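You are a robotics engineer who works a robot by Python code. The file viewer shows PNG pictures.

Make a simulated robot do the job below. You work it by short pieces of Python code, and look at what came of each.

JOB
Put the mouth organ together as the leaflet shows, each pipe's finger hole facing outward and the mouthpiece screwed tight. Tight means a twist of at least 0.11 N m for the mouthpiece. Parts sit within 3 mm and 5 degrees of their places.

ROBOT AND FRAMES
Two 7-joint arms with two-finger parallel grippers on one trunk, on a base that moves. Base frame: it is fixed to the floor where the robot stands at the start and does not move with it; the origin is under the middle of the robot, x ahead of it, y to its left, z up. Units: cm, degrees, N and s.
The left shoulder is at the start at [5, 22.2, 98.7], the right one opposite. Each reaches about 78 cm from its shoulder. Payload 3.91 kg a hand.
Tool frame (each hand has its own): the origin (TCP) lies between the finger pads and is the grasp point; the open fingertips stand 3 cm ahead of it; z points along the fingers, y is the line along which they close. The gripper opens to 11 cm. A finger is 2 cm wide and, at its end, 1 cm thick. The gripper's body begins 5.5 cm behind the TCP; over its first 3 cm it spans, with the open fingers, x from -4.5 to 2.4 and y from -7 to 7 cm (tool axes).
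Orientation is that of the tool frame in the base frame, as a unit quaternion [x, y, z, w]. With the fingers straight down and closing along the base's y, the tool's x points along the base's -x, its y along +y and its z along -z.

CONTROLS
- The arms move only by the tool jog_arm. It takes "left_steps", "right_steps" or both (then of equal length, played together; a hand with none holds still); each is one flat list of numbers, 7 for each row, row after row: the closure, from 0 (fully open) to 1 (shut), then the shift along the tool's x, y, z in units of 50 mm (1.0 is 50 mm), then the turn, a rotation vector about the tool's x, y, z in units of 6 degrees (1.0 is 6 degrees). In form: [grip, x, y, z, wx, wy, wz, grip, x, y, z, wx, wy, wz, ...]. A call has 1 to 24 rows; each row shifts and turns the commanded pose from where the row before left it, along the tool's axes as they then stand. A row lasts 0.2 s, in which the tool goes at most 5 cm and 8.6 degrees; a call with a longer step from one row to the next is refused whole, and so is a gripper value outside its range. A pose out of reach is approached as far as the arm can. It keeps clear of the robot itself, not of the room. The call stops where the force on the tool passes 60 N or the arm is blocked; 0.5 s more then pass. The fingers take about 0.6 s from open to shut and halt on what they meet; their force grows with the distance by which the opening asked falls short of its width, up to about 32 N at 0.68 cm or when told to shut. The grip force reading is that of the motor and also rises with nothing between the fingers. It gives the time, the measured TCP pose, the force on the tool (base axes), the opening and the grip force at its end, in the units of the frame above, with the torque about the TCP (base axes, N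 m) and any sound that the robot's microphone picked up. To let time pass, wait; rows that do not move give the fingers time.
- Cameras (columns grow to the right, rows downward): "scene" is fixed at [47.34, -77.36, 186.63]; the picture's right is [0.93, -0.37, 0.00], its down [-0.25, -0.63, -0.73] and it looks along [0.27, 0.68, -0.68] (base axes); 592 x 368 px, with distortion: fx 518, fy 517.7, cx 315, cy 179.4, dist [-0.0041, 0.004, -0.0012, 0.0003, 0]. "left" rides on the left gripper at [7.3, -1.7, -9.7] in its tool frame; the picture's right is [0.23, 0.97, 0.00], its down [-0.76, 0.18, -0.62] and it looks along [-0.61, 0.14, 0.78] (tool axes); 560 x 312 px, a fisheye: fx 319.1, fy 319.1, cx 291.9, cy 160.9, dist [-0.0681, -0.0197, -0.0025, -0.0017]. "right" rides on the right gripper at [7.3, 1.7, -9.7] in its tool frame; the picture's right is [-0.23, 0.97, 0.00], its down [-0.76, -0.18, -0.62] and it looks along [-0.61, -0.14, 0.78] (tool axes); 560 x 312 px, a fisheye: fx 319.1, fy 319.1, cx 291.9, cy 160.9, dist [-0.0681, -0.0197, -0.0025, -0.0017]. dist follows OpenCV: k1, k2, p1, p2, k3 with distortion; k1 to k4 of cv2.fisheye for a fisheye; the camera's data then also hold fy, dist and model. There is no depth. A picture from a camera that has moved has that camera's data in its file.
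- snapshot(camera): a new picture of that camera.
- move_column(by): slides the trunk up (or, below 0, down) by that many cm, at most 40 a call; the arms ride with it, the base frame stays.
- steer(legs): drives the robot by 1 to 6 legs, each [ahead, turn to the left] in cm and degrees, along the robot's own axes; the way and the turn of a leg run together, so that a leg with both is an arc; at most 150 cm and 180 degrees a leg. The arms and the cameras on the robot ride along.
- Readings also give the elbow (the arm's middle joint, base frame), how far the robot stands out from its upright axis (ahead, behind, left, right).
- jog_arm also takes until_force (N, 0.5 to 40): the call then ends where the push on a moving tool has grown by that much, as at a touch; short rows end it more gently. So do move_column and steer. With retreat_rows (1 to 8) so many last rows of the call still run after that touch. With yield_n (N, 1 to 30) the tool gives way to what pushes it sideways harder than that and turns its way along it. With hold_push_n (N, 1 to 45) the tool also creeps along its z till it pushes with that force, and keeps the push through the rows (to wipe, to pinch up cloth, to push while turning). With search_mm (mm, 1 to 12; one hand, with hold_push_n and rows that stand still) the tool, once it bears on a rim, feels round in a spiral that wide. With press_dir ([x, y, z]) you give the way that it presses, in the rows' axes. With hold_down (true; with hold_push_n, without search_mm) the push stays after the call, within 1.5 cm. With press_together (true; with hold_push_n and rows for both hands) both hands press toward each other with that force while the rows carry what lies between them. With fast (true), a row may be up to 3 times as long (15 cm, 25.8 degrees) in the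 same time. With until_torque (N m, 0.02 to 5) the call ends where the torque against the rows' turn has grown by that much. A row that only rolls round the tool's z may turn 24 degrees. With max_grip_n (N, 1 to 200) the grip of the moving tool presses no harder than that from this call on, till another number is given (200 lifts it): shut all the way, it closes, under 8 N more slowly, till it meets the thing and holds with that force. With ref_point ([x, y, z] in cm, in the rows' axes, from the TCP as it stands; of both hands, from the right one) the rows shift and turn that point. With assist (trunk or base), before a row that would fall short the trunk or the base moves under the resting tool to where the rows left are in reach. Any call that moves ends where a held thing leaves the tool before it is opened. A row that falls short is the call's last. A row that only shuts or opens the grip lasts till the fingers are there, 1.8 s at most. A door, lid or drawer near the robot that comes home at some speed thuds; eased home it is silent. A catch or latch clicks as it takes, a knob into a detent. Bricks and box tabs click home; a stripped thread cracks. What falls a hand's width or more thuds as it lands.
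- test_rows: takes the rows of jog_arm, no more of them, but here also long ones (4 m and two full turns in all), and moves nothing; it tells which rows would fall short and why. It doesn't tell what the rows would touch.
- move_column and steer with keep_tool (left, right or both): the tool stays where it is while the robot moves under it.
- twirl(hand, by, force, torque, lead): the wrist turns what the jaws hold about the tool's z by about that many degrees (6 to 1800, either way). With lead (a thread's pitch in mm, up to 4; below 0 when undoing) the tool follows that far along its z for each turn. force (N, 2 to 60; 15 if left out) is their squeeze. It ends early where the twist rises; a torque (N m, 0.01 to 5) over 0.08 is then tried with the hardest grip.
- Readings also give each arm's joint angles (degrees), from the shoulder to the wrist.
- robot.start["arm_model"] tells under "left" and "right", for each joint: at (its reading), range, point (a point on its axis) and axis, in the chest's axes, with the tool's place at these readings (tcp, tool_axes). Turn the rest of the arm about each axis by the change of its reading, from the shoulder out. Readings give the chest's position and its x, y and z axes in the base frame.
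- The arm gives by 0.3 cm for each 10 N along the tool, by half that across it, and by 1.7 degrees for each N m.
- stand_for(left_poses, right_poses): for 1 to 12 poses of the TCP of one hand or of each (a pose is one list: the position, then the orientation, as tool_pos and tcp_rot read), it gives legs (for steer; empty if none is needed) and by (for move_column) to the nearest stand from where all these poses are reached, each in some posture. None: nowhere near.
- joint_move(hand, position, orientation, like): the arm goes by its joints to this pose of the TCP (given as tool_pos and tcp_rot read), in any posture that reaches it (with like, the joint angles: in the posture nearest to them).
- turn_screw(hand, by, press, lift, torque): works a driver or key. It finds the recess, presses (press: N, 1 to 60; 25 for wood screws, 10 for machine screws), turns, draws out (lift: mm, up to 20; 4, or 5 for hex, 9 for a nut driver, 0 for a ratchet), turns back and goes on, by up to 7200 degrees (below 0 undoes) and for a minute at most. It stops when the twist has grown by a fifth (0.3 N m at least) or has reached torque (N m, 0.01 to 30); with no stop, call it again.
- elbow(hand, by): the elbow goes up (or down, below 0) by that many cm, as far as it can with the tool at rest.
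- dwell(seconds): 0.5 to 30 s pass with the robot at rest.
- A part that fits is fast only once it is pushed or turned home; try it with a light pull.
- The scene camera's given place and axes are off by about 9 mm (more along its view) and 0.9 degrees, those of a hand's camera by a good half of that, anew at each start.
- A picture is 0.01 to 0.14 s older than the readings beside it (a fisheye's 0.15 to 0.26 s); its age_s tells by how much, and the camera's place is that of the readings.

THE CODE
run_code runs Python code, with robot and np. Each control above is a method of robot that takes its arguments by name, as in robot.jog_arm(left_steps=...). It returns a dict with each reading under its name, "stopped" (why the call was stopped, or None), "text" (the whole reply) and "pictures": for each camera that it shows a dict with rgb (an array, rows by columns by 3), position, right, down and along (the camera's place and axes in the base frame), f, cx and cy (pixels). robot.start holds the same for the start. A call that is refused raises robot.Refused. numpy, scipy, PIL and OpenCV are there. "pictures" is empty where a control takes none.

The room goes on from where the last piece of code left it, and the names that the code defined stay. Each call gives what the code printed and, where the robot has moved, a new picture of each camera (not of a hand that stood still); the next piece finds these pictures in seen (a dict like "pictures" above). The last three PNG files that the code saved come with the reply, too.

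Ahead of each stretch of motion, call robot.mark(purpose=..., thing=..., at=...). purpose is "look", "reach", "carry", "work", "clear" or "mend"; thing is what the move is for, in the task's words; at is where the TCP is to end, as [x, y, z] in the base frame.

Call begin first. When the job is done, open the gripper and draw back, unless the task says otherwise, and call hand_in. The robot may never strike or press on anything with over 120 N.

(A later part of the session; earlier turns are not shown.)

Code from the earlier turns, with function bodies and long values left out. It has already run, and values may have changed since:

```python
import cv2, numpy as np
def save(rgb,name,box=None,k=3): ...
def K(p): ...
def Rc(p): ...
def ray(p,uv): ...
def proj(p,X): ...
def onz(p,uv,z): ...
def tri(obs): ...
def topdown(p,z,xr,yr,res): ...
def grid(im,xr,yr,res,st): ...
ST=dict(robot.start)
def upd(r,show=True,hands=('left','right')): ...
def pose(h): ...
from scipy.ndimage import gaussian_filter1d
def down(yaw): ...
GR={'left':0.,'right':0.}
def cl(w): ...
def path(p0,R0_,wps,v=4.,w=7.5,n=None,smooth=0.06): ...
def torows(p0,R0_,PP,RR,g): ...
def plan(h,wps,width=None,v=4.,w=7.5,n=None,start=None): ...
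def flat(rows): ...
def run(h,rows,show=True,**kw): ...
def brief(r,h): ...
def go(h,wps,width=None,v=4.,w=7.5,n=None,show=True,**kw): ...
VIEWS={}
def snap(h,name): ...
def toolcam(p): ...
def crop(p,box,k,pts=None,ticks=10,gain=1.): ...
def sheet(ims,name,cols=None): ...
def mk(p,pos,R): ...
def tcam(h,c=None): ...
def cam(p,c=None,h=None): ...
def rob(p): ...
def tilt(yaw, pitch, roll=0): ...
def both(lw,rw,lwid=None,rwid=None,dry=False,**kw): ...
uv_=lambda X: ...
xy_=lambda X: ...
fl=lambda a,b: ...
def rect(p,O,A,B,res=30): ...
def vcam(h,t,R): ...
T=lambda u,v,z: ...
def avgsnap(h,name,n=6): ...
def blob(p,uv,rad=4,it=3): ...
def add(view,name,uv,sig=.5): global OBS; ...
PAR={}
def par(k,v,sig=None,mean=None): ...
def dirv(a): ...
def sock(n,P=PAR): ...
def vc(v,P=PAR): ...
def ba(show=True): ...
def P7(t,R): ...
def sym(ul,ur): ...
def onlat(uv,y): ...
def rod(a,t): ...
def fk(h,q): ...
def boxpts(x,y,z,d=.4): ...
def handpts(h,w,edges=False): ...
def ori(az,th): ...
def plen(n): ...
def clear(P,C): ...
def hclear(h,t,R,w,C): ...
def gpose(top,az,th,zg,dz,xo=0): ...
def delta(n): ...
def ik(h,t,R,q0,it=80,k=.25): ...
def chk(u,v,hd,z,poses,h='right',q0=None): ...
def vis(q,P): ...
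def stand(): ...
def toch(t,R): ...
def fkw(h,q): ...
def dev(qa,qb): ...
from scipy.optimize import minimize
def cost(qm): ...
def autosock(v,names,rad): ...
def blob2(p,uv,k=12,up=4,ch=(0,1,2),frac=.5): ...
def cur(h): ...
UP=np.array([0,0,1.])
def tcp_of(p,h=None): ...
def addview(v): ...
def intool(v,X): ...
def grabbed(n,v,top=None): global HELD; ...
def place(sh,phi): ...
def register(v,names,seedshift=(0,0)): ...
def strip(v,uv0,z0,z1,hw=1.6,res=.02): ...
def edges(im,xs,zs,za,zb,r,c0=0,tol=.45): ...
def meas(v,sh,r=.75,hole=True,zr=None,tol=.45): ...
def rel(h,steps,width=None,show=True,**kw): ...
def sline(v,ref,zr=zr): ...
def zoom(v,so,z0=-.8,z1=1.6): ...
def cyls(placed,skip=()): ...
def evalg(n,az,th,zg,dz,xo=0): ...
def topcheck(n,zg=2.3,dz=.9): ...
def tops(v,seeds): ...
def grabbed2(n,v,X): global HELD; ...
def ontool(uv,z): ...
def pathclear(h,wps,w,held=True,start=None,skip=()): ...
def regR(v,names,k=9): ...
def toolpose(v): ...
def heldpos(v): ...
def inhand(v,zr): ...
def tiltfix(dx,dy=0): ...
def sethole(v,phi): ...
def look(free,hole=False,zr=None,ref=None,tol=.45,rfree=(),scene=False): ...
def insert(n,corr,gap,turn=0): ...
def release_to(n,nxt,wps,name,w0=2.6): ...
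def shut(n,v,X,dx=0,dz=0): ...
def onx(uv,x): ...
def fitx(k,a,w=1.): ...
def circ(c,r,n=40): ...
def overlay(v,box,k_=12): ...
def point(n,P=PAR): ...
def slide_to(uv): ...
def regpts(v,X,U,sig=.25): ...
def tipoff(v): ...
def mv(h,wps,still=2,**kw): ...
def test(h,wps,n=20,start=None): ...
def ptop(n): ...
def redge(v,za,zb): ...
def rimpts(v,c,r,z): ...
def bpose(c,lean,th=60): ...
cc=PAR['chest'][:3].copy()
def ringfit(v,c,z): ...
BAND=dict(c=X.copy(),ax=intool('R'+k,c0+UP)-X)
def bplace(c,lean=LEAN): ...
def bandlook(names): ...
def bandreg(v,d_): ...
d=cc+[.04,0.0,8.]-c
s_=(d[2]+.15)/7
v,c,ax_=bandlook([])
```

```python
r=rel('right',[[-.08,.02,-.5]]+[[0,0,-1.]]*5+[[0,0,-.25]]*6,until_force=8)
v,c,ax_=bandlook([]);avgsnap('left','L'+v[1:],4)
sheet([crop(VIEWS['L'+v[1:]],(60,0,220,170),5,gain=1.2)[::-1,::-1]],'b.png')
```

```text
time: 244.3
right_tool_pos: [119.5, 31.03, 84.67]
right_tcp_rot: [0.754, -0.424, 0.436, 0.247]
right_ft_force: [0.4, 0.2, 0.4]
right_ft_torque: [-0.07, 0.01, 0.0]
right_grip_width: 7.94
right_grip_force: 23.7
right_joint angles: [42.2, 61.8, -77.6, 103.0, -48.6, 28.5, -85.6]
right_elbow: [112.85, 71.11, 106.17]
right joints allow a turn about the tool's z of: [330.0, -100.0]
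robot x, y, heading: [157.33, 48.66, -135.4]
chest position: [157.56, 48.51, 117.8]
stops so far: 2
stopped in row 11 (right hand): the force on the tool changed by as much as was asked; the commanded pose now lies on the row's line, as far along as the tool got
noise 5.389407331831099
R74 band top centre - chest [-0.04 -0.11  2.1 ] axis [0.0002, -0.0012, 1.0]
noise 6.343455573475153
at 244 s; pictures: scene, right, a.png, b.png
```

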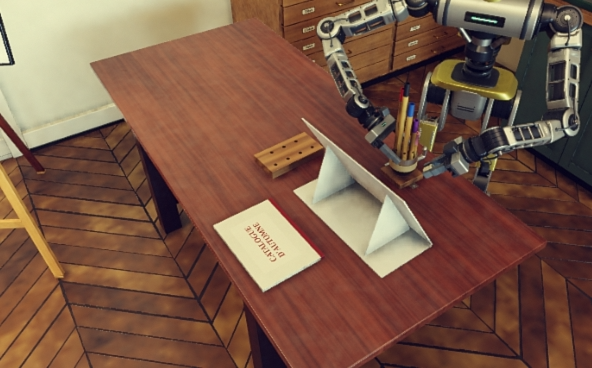

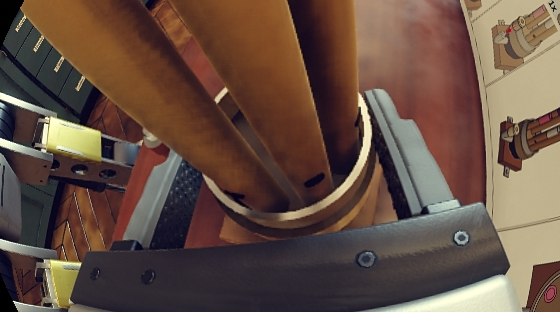

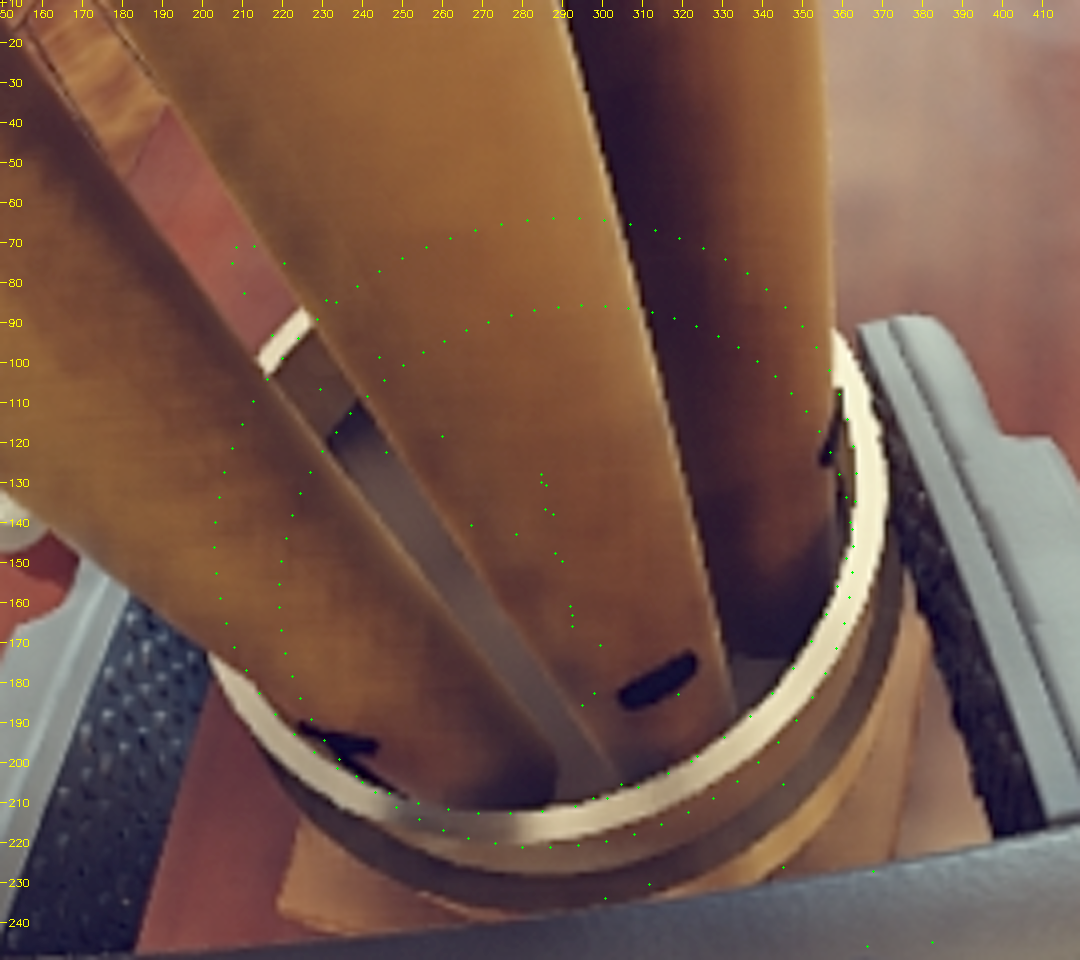

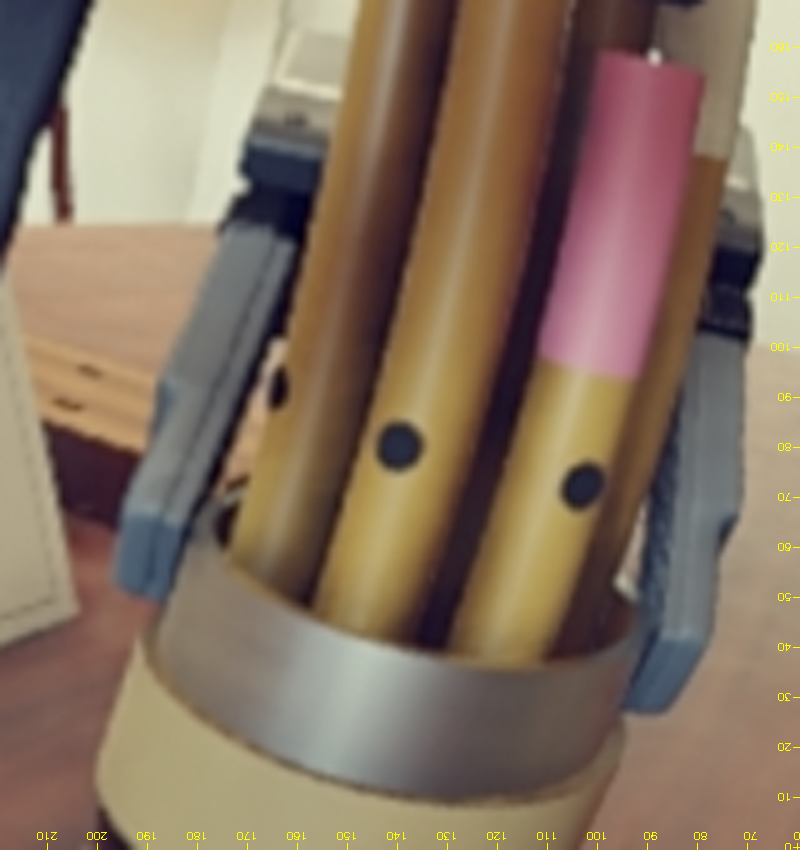

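```python
def azel(v,az0,az1,el0,el1,res=.08):
    q=vc(v);A=np.arange(az0,az1,res);E=np.arange(el0,el1,-res/2);a_,e_=np.radians(np.meshgrid(A,E))
    D=np.stack([np.cos(e_)*np.cos(a_),np.cos(e_)*np.sin(a_),np.sin(e_)],-1).reshape(-1,3);uv=proj(q,q['position']+xy_(D))
    return cv2.remap(q['rgb'].astype('f4'),uv[:,0].reshape(a_.shape).astype('f4'),uv[:,1].reshape(a_.shape).astype('f4'),cv2.INTER_CUBIC),A,E
def azof(v,uv):
    d=uv_(ray(vc(v),uv));return np.degrees(np.arctan2(d[...,1],d[...,0]))
cp=uv_(vc('R74')['position']);print(cp)
for n in('green','red','black'):
    d=sock(n)[0]-cp;print(n,np.degrees(np.arctan2(d[1],d[0])),np.hypot(*d[:2]),np.degrees(np.arcsin(.8/np.hypot(*d[:2]))))
im,A,E=azel('R74',-95,-10,-55,-78,.06);I=(255*(np.clip(im,0,255)/255)**.65).astype('u1').copy()
for a_ in range(-95,-10,5): x_=int((a_+95)/.06);cv2.line(I,(x_,0),(x_,12),(255,255,0));cv2.putText(I,str(a_),(x_-12,24),0,.4,(255,255,0))
sheet([I],'a.png')
```

```text
[119.61   9.99  96.21]
green -30.2209673538321 5.035423318409629 9.141570050941437
red -54.657308267217594 4.089496123986213 11.281126948477187
black -73.92689359451899 5.5225106367317975 8.329267699908566
at 244 s; pictures: a.png
```

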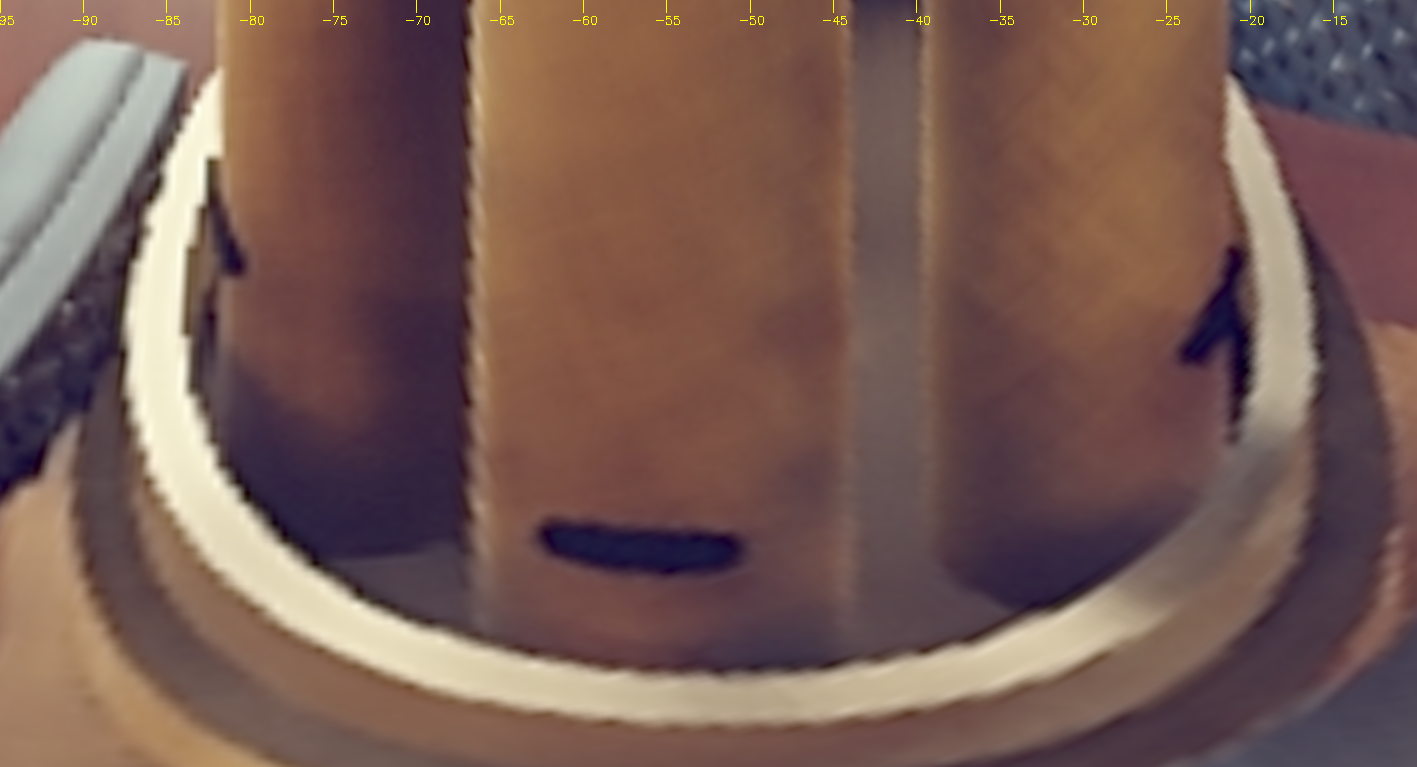

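```python
def holefit(v,n,rho=.84,rh=.35,ctr=None,zr=((3.2,3.9),(5.1,5.9)),show=True):
    """fit the dark plug's outline; the pipe's own edges give its middle"""
    q=vc(v);c=sock(n)[0].copy();cp=uv_(q['position']);d=cp[:2]-c[:2];D=np.linalg.norm(d);az=np.degrees(np.arctan2(d[1],d[0]))
    im,xs,zs,lat,_,_=strip(v,c,c[2]+1,c[2]+9,1.7,.01);ra=.8/np.sqrt(1-(.8/D)**2)
    E=np.array([edges(im,xs,zs,c[2]+a,c[2]+b,ra,tol=.35) for a,b in zr]);off=E[:,0].mean() if ctr is None else ctr;c=c+off*lat
    uv0=proj(q,xy_(c+[0,0,4.5]+.8*dirv(sock(n)[1])));k_=int(319*.62/np.linalg.norm(cp-c-[0,0,4.5]))+3;x0,y0=max(0,int(uv0[0])-k_),max(0,int(uv0[1])-k_)
    G=q['rgb'][y0:y0+2*k_+1,x0:x0+2*k_+1,0].astype('f4');U=16;tt=np.linspace(0,2*np.pi,40)
    def mask(p):
        nn=dirv(p[0]);tv=np.cross(UP,nn);s_=rh*np.cos(tt);base=c+[0,0,p[1]]+s_[:,None]*tv+(rh*np.sin(tt))[:,None]*UP+p[2]*lat
        P=np.vstack([base+rho*nn,base+np.sqrt(.64-s_**2)[:,None]*nn]);uv=((proj(q,xy_(P))-[x0,y0]+.5)*U-.5)*16
        M=np.zeros((G.shape[0]*U,G.shape[1]*U),'u1');cv2.fillConvexPoly(M,cv2.convexHull(uv.astype('i4')),255,cv2.LINE_AA,4)
        return cv2.GaussianBlur(cv2.resize(M.astype('f4')/255,G.shape[::-1],interpolation=cv2.INTER_AREA),(0,0),.55)
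    def res(p,W):
        M=mask(p);ys,xs_=np.nonzero(W);m=M[W];A=np.c_[(1-m),(1-m)*xs_,(1-m)*ys,m];return A@np.linalg.lstsq(A,G[W],rcond=None)[0]-G[W]
    best=min(((np.sum(mask([a_,z_,0])*G)/mask([a_,z_,0]).sum(),a_,z_) for a_ in sock(n)[1]+np.arange(-15,16,3) for z_ in np.arange(4,5.1,.1)));p=[best[1],best[2],0]
    W=cv2.dilate((mask(p)>.3).astype('u1'),np.ones((5,5),'u1'))>0
    o=minimize(lambda x:(res([x[0]*10,x[1],0],W)**2).sum(),[p[0]/10,p[1]],method='Nelder-Mead',options=dict(initial_simplex=[[p[0]/10,p[1]],[p[0]/10+.2,p[1]],[p[0]/10,p[1]+.05]]));phi=o.x[0]*10
    x0_=np.array([o.x[0],o.x[1],0]);o2=minimize(lambda x:(res([x[0]*10,x[1],x[2]],W)**2).sum(),x0_,method='Nelder-Mead',options=dict(initial_simplex=np.vstack([x0_,x0_+np.diag([.3,.05,.03])])))
    print(v,n,'off-axis %.0f'%((sock(n)[1]-az+180)%360-180),'edges',E.round(3).tolist(),'ra %.3f'%ra,'| error %.1f deg'%(phi-sock(n)[1]),'| shape only %.1f (shift %.3f)'%(o2.x[0]*10-sock(n)[1],o2.x[2]))
    return phi
for v_,n in(('R74','red'),('R63','red'),('R61','red'),('R63','black'),('R61','black'),('R61','green'),('L63','purple'),('L63','pink'),('L74','purple'),('L74','pink'),('L63','blue'),('L74','blue')): holefit(v_,n)
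```

```text
R74 red off-axis 9 edges [[0.08, 0.796], [0.068, 0.81]] ra 0.816 | error -5.5 deg | shape only -2.8 (shift -0.043)
R63 red off-axis -34 edges [[-0.209, 0.785], [-0.191, 0.8]] ra 0.801 | error -0.8 deg | shape only -3.0 (shift 0.027)
R61 red off-axis -9 edges [[-0.042, 0.814], [-0.032, 0.82]] ra 0.800 | error -2.1 deg | shape only -22.3 (shift 0.257)
R63 black off-axis 18 edges [[-0.181, 0.745], [-0.227, 0.807]] ra 0.801 | error -4.6 deg | shape only 1.9 (shift -0.088)
R61 black off-axis 39 edges [[-0.107, 0.802], [-0.094, 0.807]] ra 0.800 | error -4.4 deg | shape only 3.9 (shift -0.090)
R61 green off-axis -57 edges [[-0.029, 0.85], [-0.044, 0.816]] ra 0.800 | error -7.8 deg | shape only 0.4 (shift -0.082)
L63 purple off-axis -19 edges [[0.079, 0.752], [0.132, 0.808]] ra 0.801 | error 1.8 deg | shape only -10.7 (shift 0.159)
L63 pink off-axis 32 edges [[0.158, 0.799], [0.152, 0.801]] ra 0.801 | error 0.6 deg | shape only 2.8 (shift -0.025)
L74 purple off-axis -19 edges [[0.11, 0.74], [0.154, 0.788]] ra 0.801 | error 2.6 deg | shape only -10.9 (shift 0.177)
L74 pink off-axis 32 edges [[0.183, 0.785], [0.154, 0.759]] ra 0.801 | error 2.5 deg | shape only 3.2 (shift -0.009)
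L63 blue off-axis -68 edges [[0.14, 0.749], [0.137, 0.75]] ra 0.800 | error 6.2 deg | shape only -5.7 (shift 0.064)
L74 blue off-axis -68 edges [[0.185, 0.754], [0.148, 0.782]] ra 0.800 | error 8.8 deg | shape only -8.3 (shift 0.098)
at 244 s; pictures: none, as the robot has not moved
```

```python
c=sock('red')[0];im,xs,zs,lat,az,D=strip('R74',c,c[2]-1,c[2]+12,1.3,.01)
for z in np.arange(0,11,1.):
    pr=im[(zs>c[2]+z)&(zs<c[2]+z+1)].mean(0);g_=gaussian_filter1d(pr,1.5,axis=0,order=1);out=[]
    for s_,sig in((-1,g_[:,0]+g_[:,1]),(1,-(g_[:,1]-g_[:,2])),(1,-(g_[:,0]-g_[:,2]))):
        m=np.abs(xs-(.06+s_*.81))<.15;w=np.clip(sig[m]-.5*sig[m].max(),0,None);out.append((xs[m]*w).sum()/w.sum())
    print(z,np.round(out,3),'mid %.3f half %.3f'%((out[0]+out[1])/2,(out[1]-out[0])/2))
I=(255*(np.clip(im,0,255)/255)**.65).astype('u1');sheet([cv2.resize(I,None,fx=3,fy=.65),crop(VIEWS['R74'],(270,150,345,215),12,gain=1.5)],'a.png')
```

```text
0.0 [-0.8   0.88  0.86] mid 0.039 half 0.839
1.0 [-0.79  0.87  0.86] mid 0.041 half 0.833
2.0 [-0.8   0.88  0.88] mid 0.042 half 0.841
3.0 [-0.8   0.88  0.88] mid 0.042 half 0.841
4.0 [-0.8   0.88  0.88] mid 0.041 half 0.839
5.0 [-0.85  0.88  0.88] mid 0.015 half 0.866
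6.0 [-0.78  0.88  0.88] mid 0.049 half 0.831
7.0 [-0.78  0.88  0.88] mid 0.047 half 0.832
8.0 [-0.77  0.88  0.88] mid 0.053 half 0.825
9.0 [-0.79  0.88  0.88] mid 0.046 half 0.832
10.0 [-0.73  0.88  0.88] mid 0.072 half 0.806
at 244 s; pictures: a.png
```

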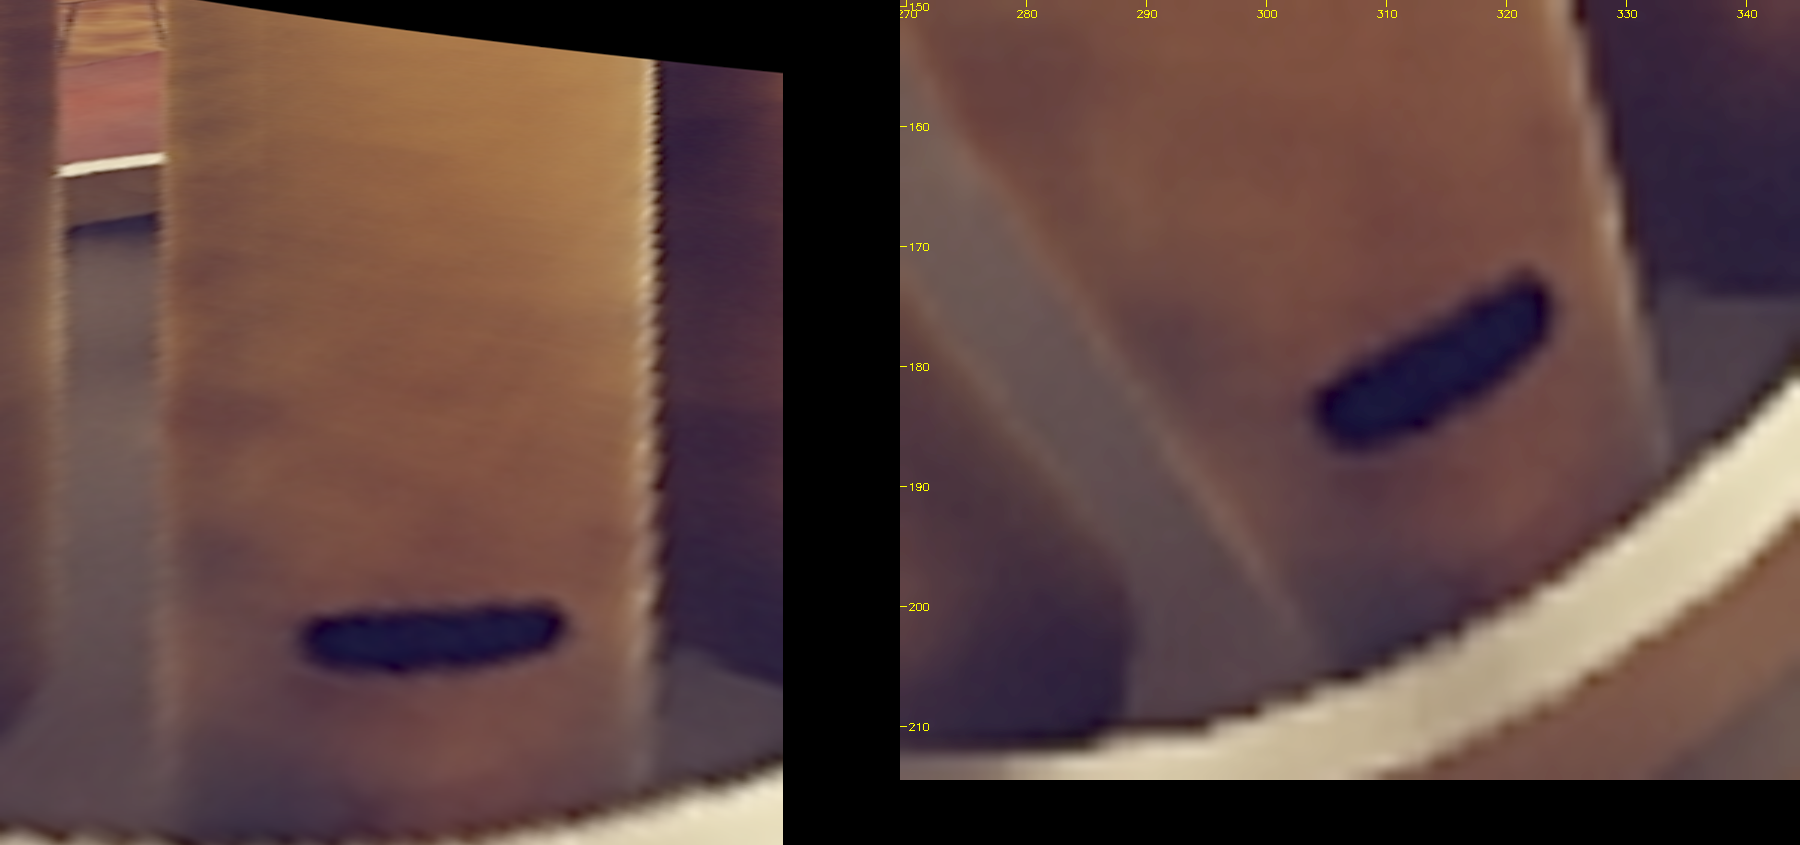

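```python
robot.mark(purpose='work',thing='band',at=list(cur('right')[0]))
r=rel('right',[[0,.03,-.15]]+[[0,0,-.18]]*7,until_force=18,max_grip_n=30)
z1=cur('right')[0][2];avgsnap('left','La',4)
r=rel('right',[[0,0,.09]]*3+[[0,0,0]]*3,until_force=3.5)
print(cur('right')[0][2]-z1);avgsnap('left','Lb',4)
sheet([crop(VIEWS[v_],(80,0,210,80),6,gain=1.2)[::-1,::-1] for v_ in('La','Lb')],'b.png')
```

```text
time: 246.2
right_tool_pos: [119.56, 31.03, 84.45]
right_tcp_rot: [0.752, -0.422, 0.44, 0.252]
right_ft_force: [-0.6, -1.9, 2.7]
right_ft_torque: [-0.12, 0.07, 0.01]
right_grip_width: 7.93
right_grip_force: 31.5
right_joint angles: [40.9, 61.8, -76.4, 102.8, -47.6, 28.8, -87.2]
right_elbow: [112.96, 71.14, 106.23]
right joints allow a turn about the tool's z of: [330.0, -100.0]
robot x, y, heading: [157.33, 48.66, -135.4]
chest position: [157.57, 48.5, 117.8]
stops so far: 2
stopped in row 7 (right hand): the force on the tool changed by as much as was asked; the commanded pose now lies on the row's line, as far along as the tool got
noise 1.9890580737083656
time: 247.6
right_tool_pos: [119.54, 31.15, 84.68]
right_tcp_rot: [0.753, -0.424, 0.438, 0.247]
right_ft_force: [0.6, 0.4, -0.5]
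right_mean force: [-0.01, 0.24, -0.48]
right_ft_torque: [0.01, 0.01, -0.02]
right_grip_width: 7.92
right_grip_force: 31.3
right_joint angles: [42.0, 62.1, -77.3, 103.4, -48.8, 28.6, -85.3]
right_elbow: [112.9, 71.17, 106.61]
right joints allow a turn about the tool's z of: [330.0, -100.0]
robot x, y, heading: [157.33, 48.66, -135.4]
chest position: [157.55, 48.5, 117.81]
stops so far: 2
0.26680996660405754
noise 2.429777825311873
at 248 s; pictures: scene, b.png
```

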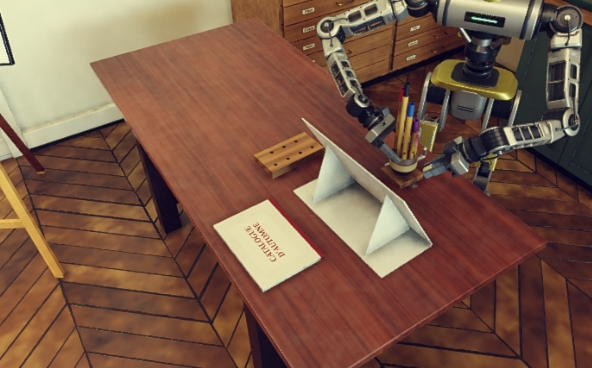

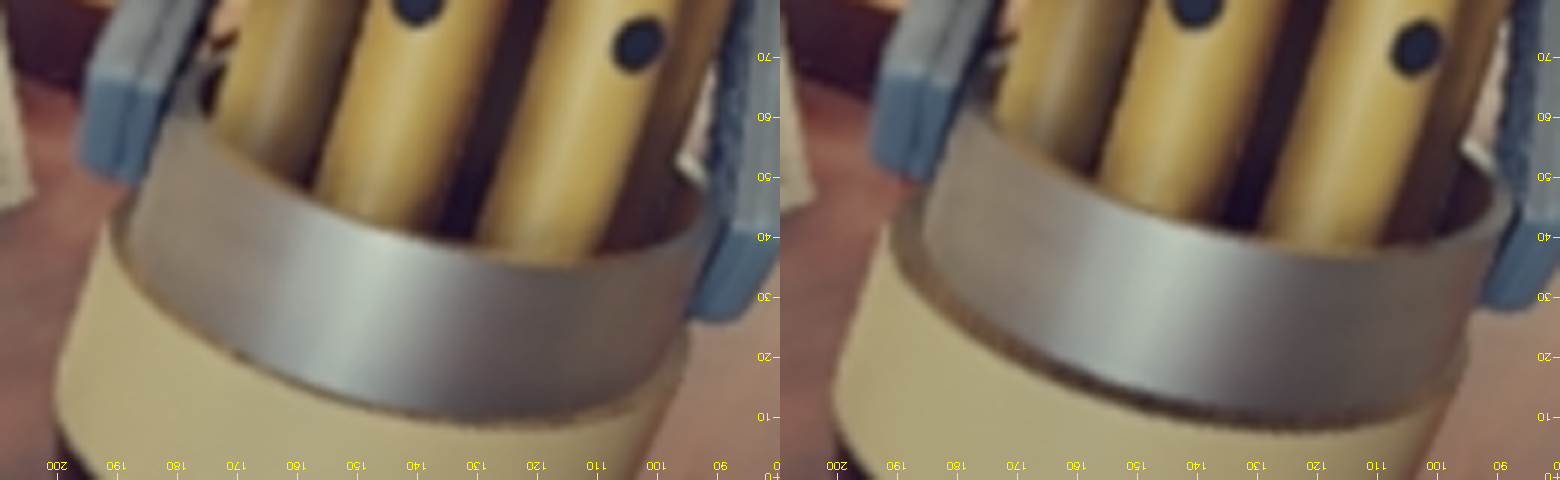

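```python
r=rel('right',[[0,0,-.1]]*4,until_force=4)
for h,uvs in(('left',[(80,168),(486,234),(48,227),(505,288)]),('right',[(86,251),(485,203),(69,299),(513,268)])):
    tc=tcam(h)
    for uv in uvs:
        d=ray(tc,uv);print(h,uv,[ (tc['position']+d*(x_-tc['position'][0])/d[0]).round(2) for x_ in(2.4,2.0)])
print(PAR['stub'])
sb=PAR['stub'];ims=[]
for v_ in('L6','L7','L5','R34','R35','R40','R41','R71'):
    uv=proj(vc(v_),xy_(sb+[0,0,.3])).astype(int);P=np.vstack([circ(sb,.8,16),[sb+[0,0,z] for z in(0,.5,1,1.5)]])
    ims.append(crop(VIEWS[v_],(max(0,uv[0]-17),max(0,uv[1]-17),uv[0]+17,uv[1]+17),11,proj(vc(v_),xy_(P)),ticks=5))
sheet(ims,'a.png',4)
t,R=cur('left');P=np.vstack([boxpts((-2.4,2.4),(-5.7,5.7),(-9.8,-5.5),.5)[1]])
sheet([crop(VIEWS['R70'],(270,0,410,110),7,proj(vc('R70'),t+R.apply(P))),crop(VIEWS['R53'],(0,0,130,200),4,proj(vc('R53'),t+R.apply(P)))],'b.png')
```

```text
time: 249.1
right_tool_pos: [119.58, 31.24, 84.6]
right_tcp_rot: [0.753, -0.424, 0.438, 0.247]
right_ft_force: [0.3, -1.0, 0.1]
right_ft_torque: [-0.04, 0.05, -0.01]
right_grip_width: 7.92
right_grip_force: 31.5
right_joint angles: [41.6, 62.0, -77.1, 103.1, -48.6, 28.7, -85.7]
right_elbow: [112.9, 71.7, 106.4]
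right joints allow a turn about the tool's z of: [330.0, -100.0]
robot x, y, heading: [157.33, 48.66, -135.4]
chest position: [157.56, 48.5, 117.81]
stops so far: 2
stopped in row 4 (right hand): the force on the tool changed by as much as was asked; the commanded pose now lies on the row's line, as far along as the tool got
left (80, 168) [array([ 2.4 , -5.39, -5.71]), array([ 2.  , -5.71, -5.34])]
left (486, 234) [array([ 2.4 ,  5.34, -5.73]), array([ 2.  ,  5.9 , -5.36])]
left (48, 227) [array([ 2.4 , -5.36, -7.55]), array([ 2.  , -5.68, -7.33])]
left (505, 288) [array([ 2.4 ,  5.3 , -7.65]), array([ 2.  ,  5.86, -7.44])]
right (86, 251) [array([ 2.4 , -5.36, -5.68]), array([ 2.  , -5.93, -5.37])]
right (485, 203) [array([ 2.4 ,  5.53, -5.75]), array([ 2.  ,  5.78, -5.44])]
right (69, 299) [array([ 2.4 , -5.38, -7.52]), array([ 2.  , -5.95, -7.35])]
right (513, 268) [array([ 2.4 ,  5.53, -7.6 ]), array([ 2.  ,  5.77, -7.43])]
[133.09   4.71  80.91]
at 249 s; pictures: scene, a.png, b.png
```

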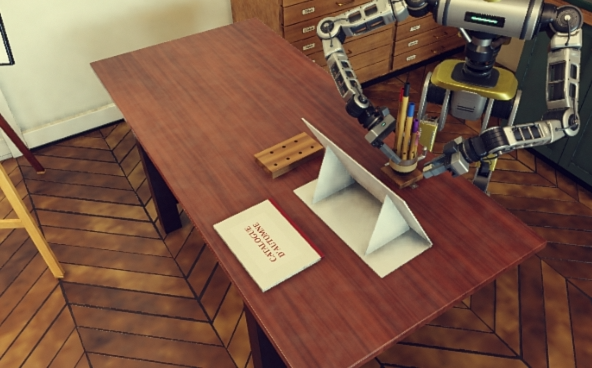

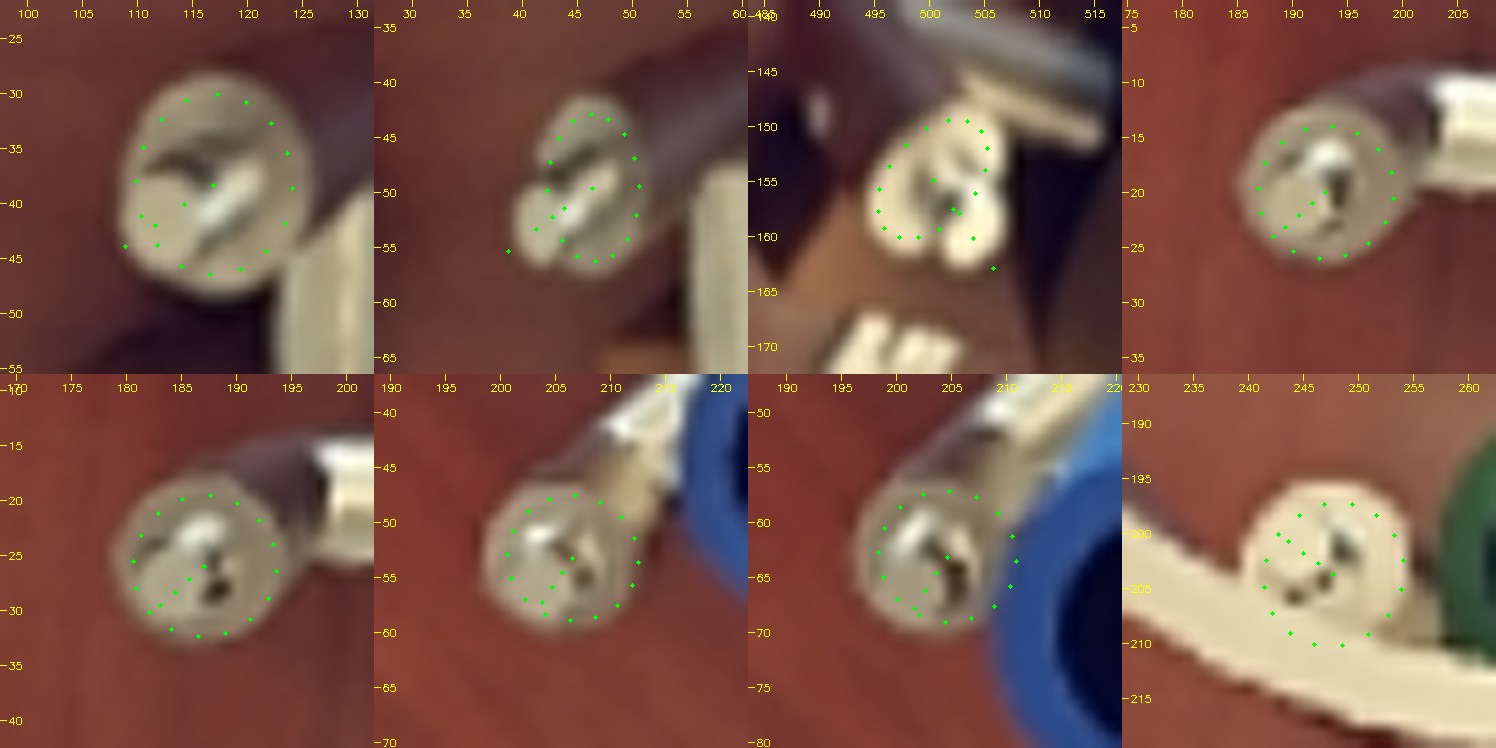

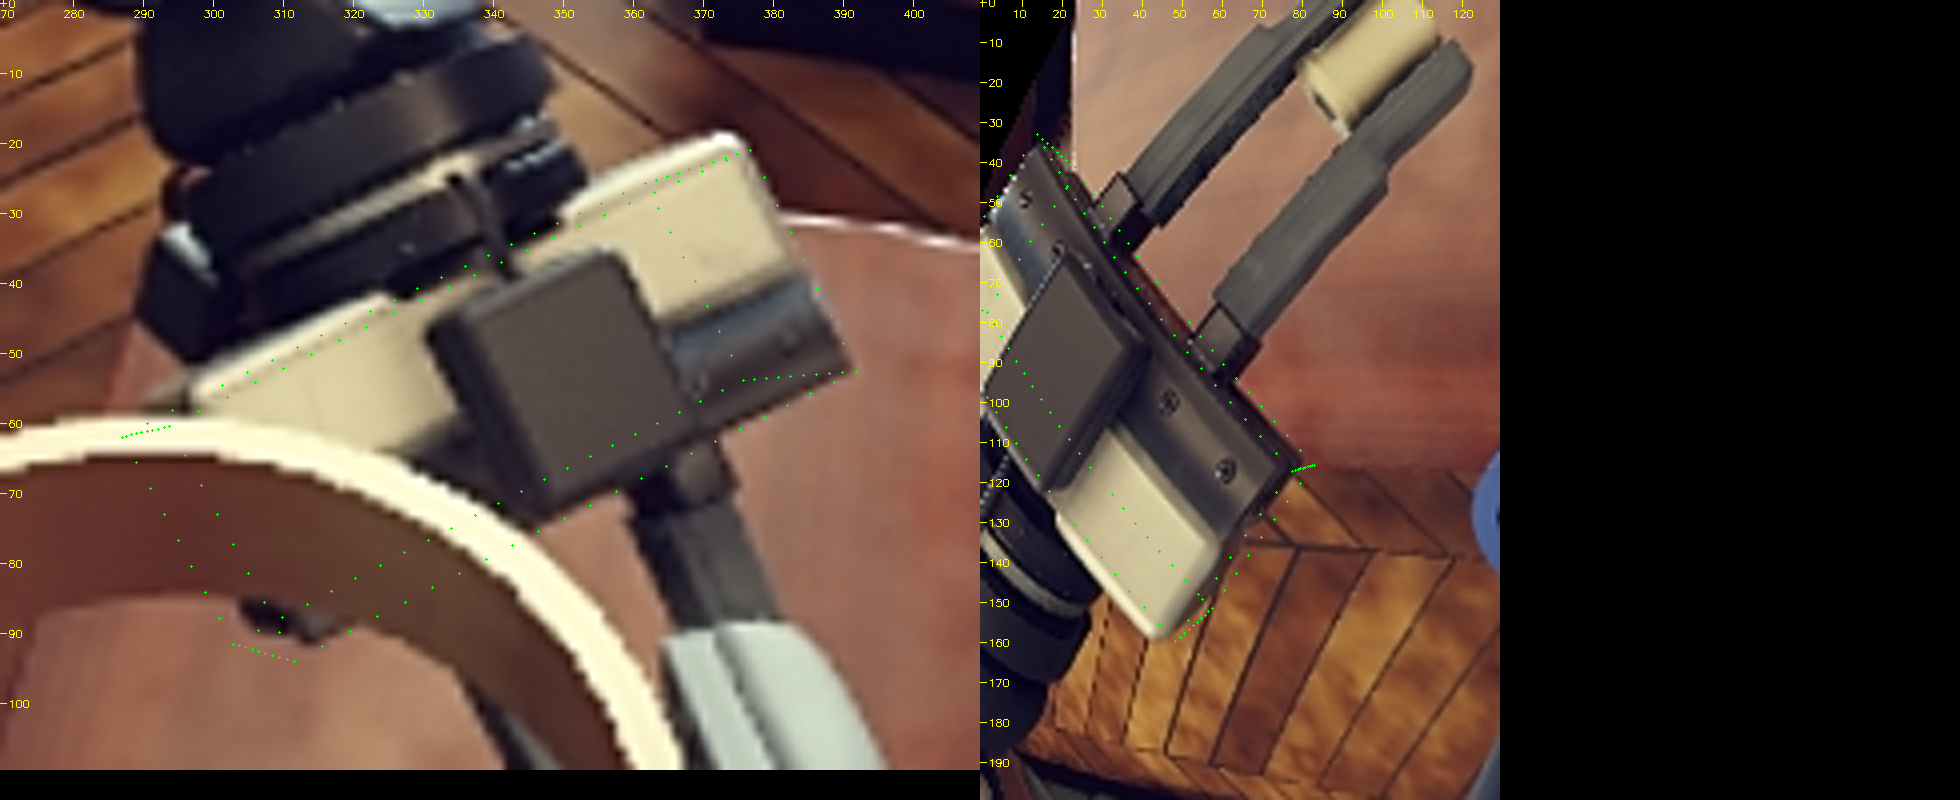

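```python
import inspect
print(cur('left'), cur('right'))
print(GR)
```

```text
(array([120.83,  14.54,  89.57]), Rotation.from_matrix(array([[ 0.54, -0.6 , -0.59],
                            [-0.4 , -0.8 ,  0.45],
                            [-0.74, -0.  , -0.67]]))) (array([119.6 ,  31.17,  84.62]), Rotation.from_matrix(array([[ 0.26, -0.86,  0.45],
                            [-0.42, -0.52, -0.74],
                            [ 0.87,  0.  , -0.49]])))
{'left': 1.0, 'right': 1.0}
at 249 s; pictures: none, as the robot has not moved
```

```python
a=snap('scene','Stmp');b=snap('left','Ltmp');c_=snap('right','Rtmp')
from PIL import Image
Image.fromarray(cv2.resize(a['rgb'],None,fx=2,fy=2,interpolation=cv2.INTER_CUBIC)).save('s.png')
Image.fromarray(cv2.resize(b['rgb'],None,fx=2,fy=2,interpolation=cv2.INTER_CUBIC)).save('l.png')
Image.fromarray(cv2.resize(c_['rgb'],None,fx=2,fy=2,interpolation=cv2.INTER_CUBIC)).save('r.png')
print({k:v for k,v in ST.items() if k not in('text','arm_model')})
```

```text
{'stopped': "stopped in row 4 (right hand): the force on the tool changed by as much as was asked; the commanded pose now lies on the row's line, as far along as the tool got", 'time': 249.1, 'left_tool_pos': [120.78, 14.57, 89.52], 'left_tcp_rot': [0.866, -0.29, -0.385, -0.131], 'left_ft_force': [-1.2, 0.8, -0.7], 'left_ft_torque': [0.01, 0.02, -0.01], 'left_grip_width': 2.66, 'left_grip_force': 18.9, 'left_joint angles': [40.9, 15.3, -42.0, 81.4, 70.7, -69.1, -45.8], 'left_elbow': [159.88, 10.45, 96.67], 'right_tool_pos': [119.58, 31.24, 84.6], 'right_tcp_rot': [0.753, -0.424, 0.438, 0.247], 'right_ft_force': [0.3, -1.0, 0.1], 'right_ft_torque': [-0.04, 0.05, -0.01], 'right_grip_width': 7.92, 'right_grip_force': 31.5, 'right_joint angles': [41.6, 62.0, -77.1, 103.1, -48.6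, 28.7, -85.7], 'right_elbow': [112.9, 71.7, 106.4], 'trunk travel left (down, up)': [-42.1, 6.2], 'robot x, y, heading': [157.33, 48.66, -135.4], 'stands out': [55.4, 29.3, 36.0, 54.2], 'chest position': [157.56, 48.5, 117.81], 'chest axes': [[-0.7107, -0.7035, 0.0], [0.7035, -0.7107, 0.0], [0.0, 0.0, 1.0]], 'pictures': {'scene': {'position': array([ 47.34, -77.36, 186.63]), 'right': array([ 0.93, -0.37,  0.  ]), 'down': array([-0.25, -0.63, -0.73]), 'along': array([ 0.27,  0.68, -0.68]), 'f': 518.0, 'cx': 315.0, 'cy': 179.4, 'fy': 517.7, 'dist': array([-0.,  0., -0.,  0.,  0.]), 'model': 'radial', 'age_s': 0.113, 'rgb': array([[[225, 224, 184],
        [224, 223, 184],
        [226, 225, 185],
        ...,
        [ 72,  67,  58],
        [ 71,  65,  57],
        [ 69,  63,  57]],

       [[225, 224, 184],
        [224, 223, 184],
        [225, 224, 185],
        ...,
        [ 70,  68,  61],
        [ 69,  66,  58],
        [ 69,  64,  58]],

       [[224, 223, 183],
        [225, 224, 184],
        [226, 224, 185],
        ...,
        [ 52,  56,  49],
        [ 61,  62,  56],
        [ 65,  65,  59]],

       ...,

       [[ 19,  13,  30],
        [ 26,  18,  34],
        [ 39,  32,  47],
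        ...,
        [ 94,  48,  39],
        [ 96,  49,  40],
        [ 98,  49,  39]],

       [[ 15,  10,  28],
        [ 20,  14,  32],
        [ 32,  26,  42],
        ...,
        [ 92,  47,  39],
        [ 95,  48,  40],
        [ 97,  49,  40]],

       [[ 15,  11,  30],
        [ 16,  11,  29],
        [ 23,  18,  34],
        ...,
        [ 91,  45,  39],
        [ 92,  46,  38],
        [ 95,  47,  37]]], shape=(368, 592, 3), dtype=uint8)}, 'right': {'position': array([ 38.74,  -4.98, 108.99]), 'right': array([0.23, 0.97, 0.  ]), 'down': array([ 0.76, -0.18,  0.62]), 'along': array([ 0.61, -0.14, -0.78]), 'f': 319.1, 'cx': 291.9, 'cy': 160.9, 'fy': 319.1, 'dist': array([-0.07, -0.02, -0.  , -0.  ]), 'model': 'fisheye', 'age_s': 0.178, 'rgb': array([[[  1,   0,   1],
        [  2,   0,   2],
        [  1,   0,   2],
        ...,
        [ 22,   5,  14],
        [ 21,   9,  27],
        [ 21,  11,  32]],

       [[  2,   0,   1],
        [  0,   0,   0],
        [  0,   0,   1],
        ...,
        [ 28,   7,  10],
        [ 18,   4,  19],
        [ 20,   9,  30]],

       [[  0,   0,   0],
        [  0,   0,   0],
        [  0,   0,   0],
        ...,
        [ 99,  74,  71],
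        [ 22,   6,  16],
        [ 15,   3,  22]],

       ...,

       [[  0,   0,   1],
        [  0,   0,   0],
        [  1,   0,   1],
        ...,
        [171, 149, 104],
        [169, 148, 103],
        [171, 150, 105]],

       [[  0,   0,   0],
        [  0,   0,   0],
        [  1,   0,   1],
        ...,
        [175, 154, 108],
        [172, 152, 106],
        [171, 151, 105]],

       [[  0,   0,   0],
        [  0,   0,   0],
        [  0,   0,   0],
        ...,
        [175, 154, 107],
        [176, 156, 109],
        [175, 156, 109]]], shape=(312, 560, 3), dtype=uint8)}, 'left': {'position': array([ 17.43,  49.41, 108.7 ]), 'right': array([-0.23,  0.97,  0.  ]), 'down': array([0.76, 0.18, 0.62]), 'along': array([ 0.61,  0.14, -0.78]), 'f': 319.1, 'cx': 291.9, 'cy': 160.9, 'fy': 319.1, 'dist': array([-0.07, -0.02, -0.  , -0.  ]), 'model': 'fisheye', 'age_s': 0.233, 'rgb': array([[[  1,   0,   0],
        [  1,   1,   0],
        [  1,   1,   0],
        ...,
        [111,  69,  54],
        [109,  66,  53],
        [107,  63,  51]],

       [[  1,   0,   0],
        [  0,   0,   0],
        [  0,   0,   0],
        ...,
        [111,  69,  54],
        [112,  69,  54],
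        [108,  65,  51]],

       [[  0,   0,   0],
        [  0,   0,   0],
        [  0,   0,   0],
        ...,
        [113,  70,  56],
        [112,  68,  52],
        [111,  67,  51]],

       ...,

       [[  1,   0,   0],
        [  2,   1,   2],
        [  1,   0,   1],
        ...,
        [229, 229, 194],
        [230, 230, 195],
        [229, 229, 193]],

       [[  1,   1,   0],
        [  0,   0,   0],
        [  1,   0,   1],
        ...,
        [230, 230, 196],
        [230, 229, 195],
        [229, 229, 194]],

       [[  0,   0,   0],
        [  0,   0,   0],
        [  1,   1,   2],
        ...,
        [229, 230, 195],
        [229, 229, 195],
        [231, 230, 195]]], shape=(312, 560, 3), dtype=uint8)}}, "left joints allow a turn about the tool's z of": [130.0, -240.0], "right joints allow a turn about the tool's z of": [330.0, -100.0], 'cut short': 'leg 1', 'stops so far': 2, 'stopped in leg 1': "the robot was blocked (the scanner: something stands in the base's way); the commanded pose is now the measured one", 'stopped in row 5 (right hand)': "the force on the tool changed by as much as was asked; the commanded pose now lies on the row's line, as far along as the tool got", 'stopped in row 7 (right hand)': "the force on the tool changed by as much as was asked; the commanded pose now lies on the row's line, as far along as the tool got", 'left_mean force': [0.14, 0.02, -0.09], 'right_mean force': [-0.01, 0.24, -0.48], 'stopped in row 6 (right hand)': "the force on the tool changed by as much as was asked; the commanded pose now lies on the row's line, as far along as the tool got", 'stopped in row 8 (right hand)': "the force on the tool changed by as much as was asked; the commanded pose now lies on the row's line, as far along as the tool got",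 'stopped in row 4 (right hand)': "the force on the tool changed by as much as was asked; the commanded pose now lies on the row's line, as far along as the tool got", 'stopped in row 11 (right hand)': "the force on the tool changed by as much as was asked; the commanded pose now lies on the row's line, as far along as the tool got"}
at 249 s; pictures: s.png, l.png, r.png
```

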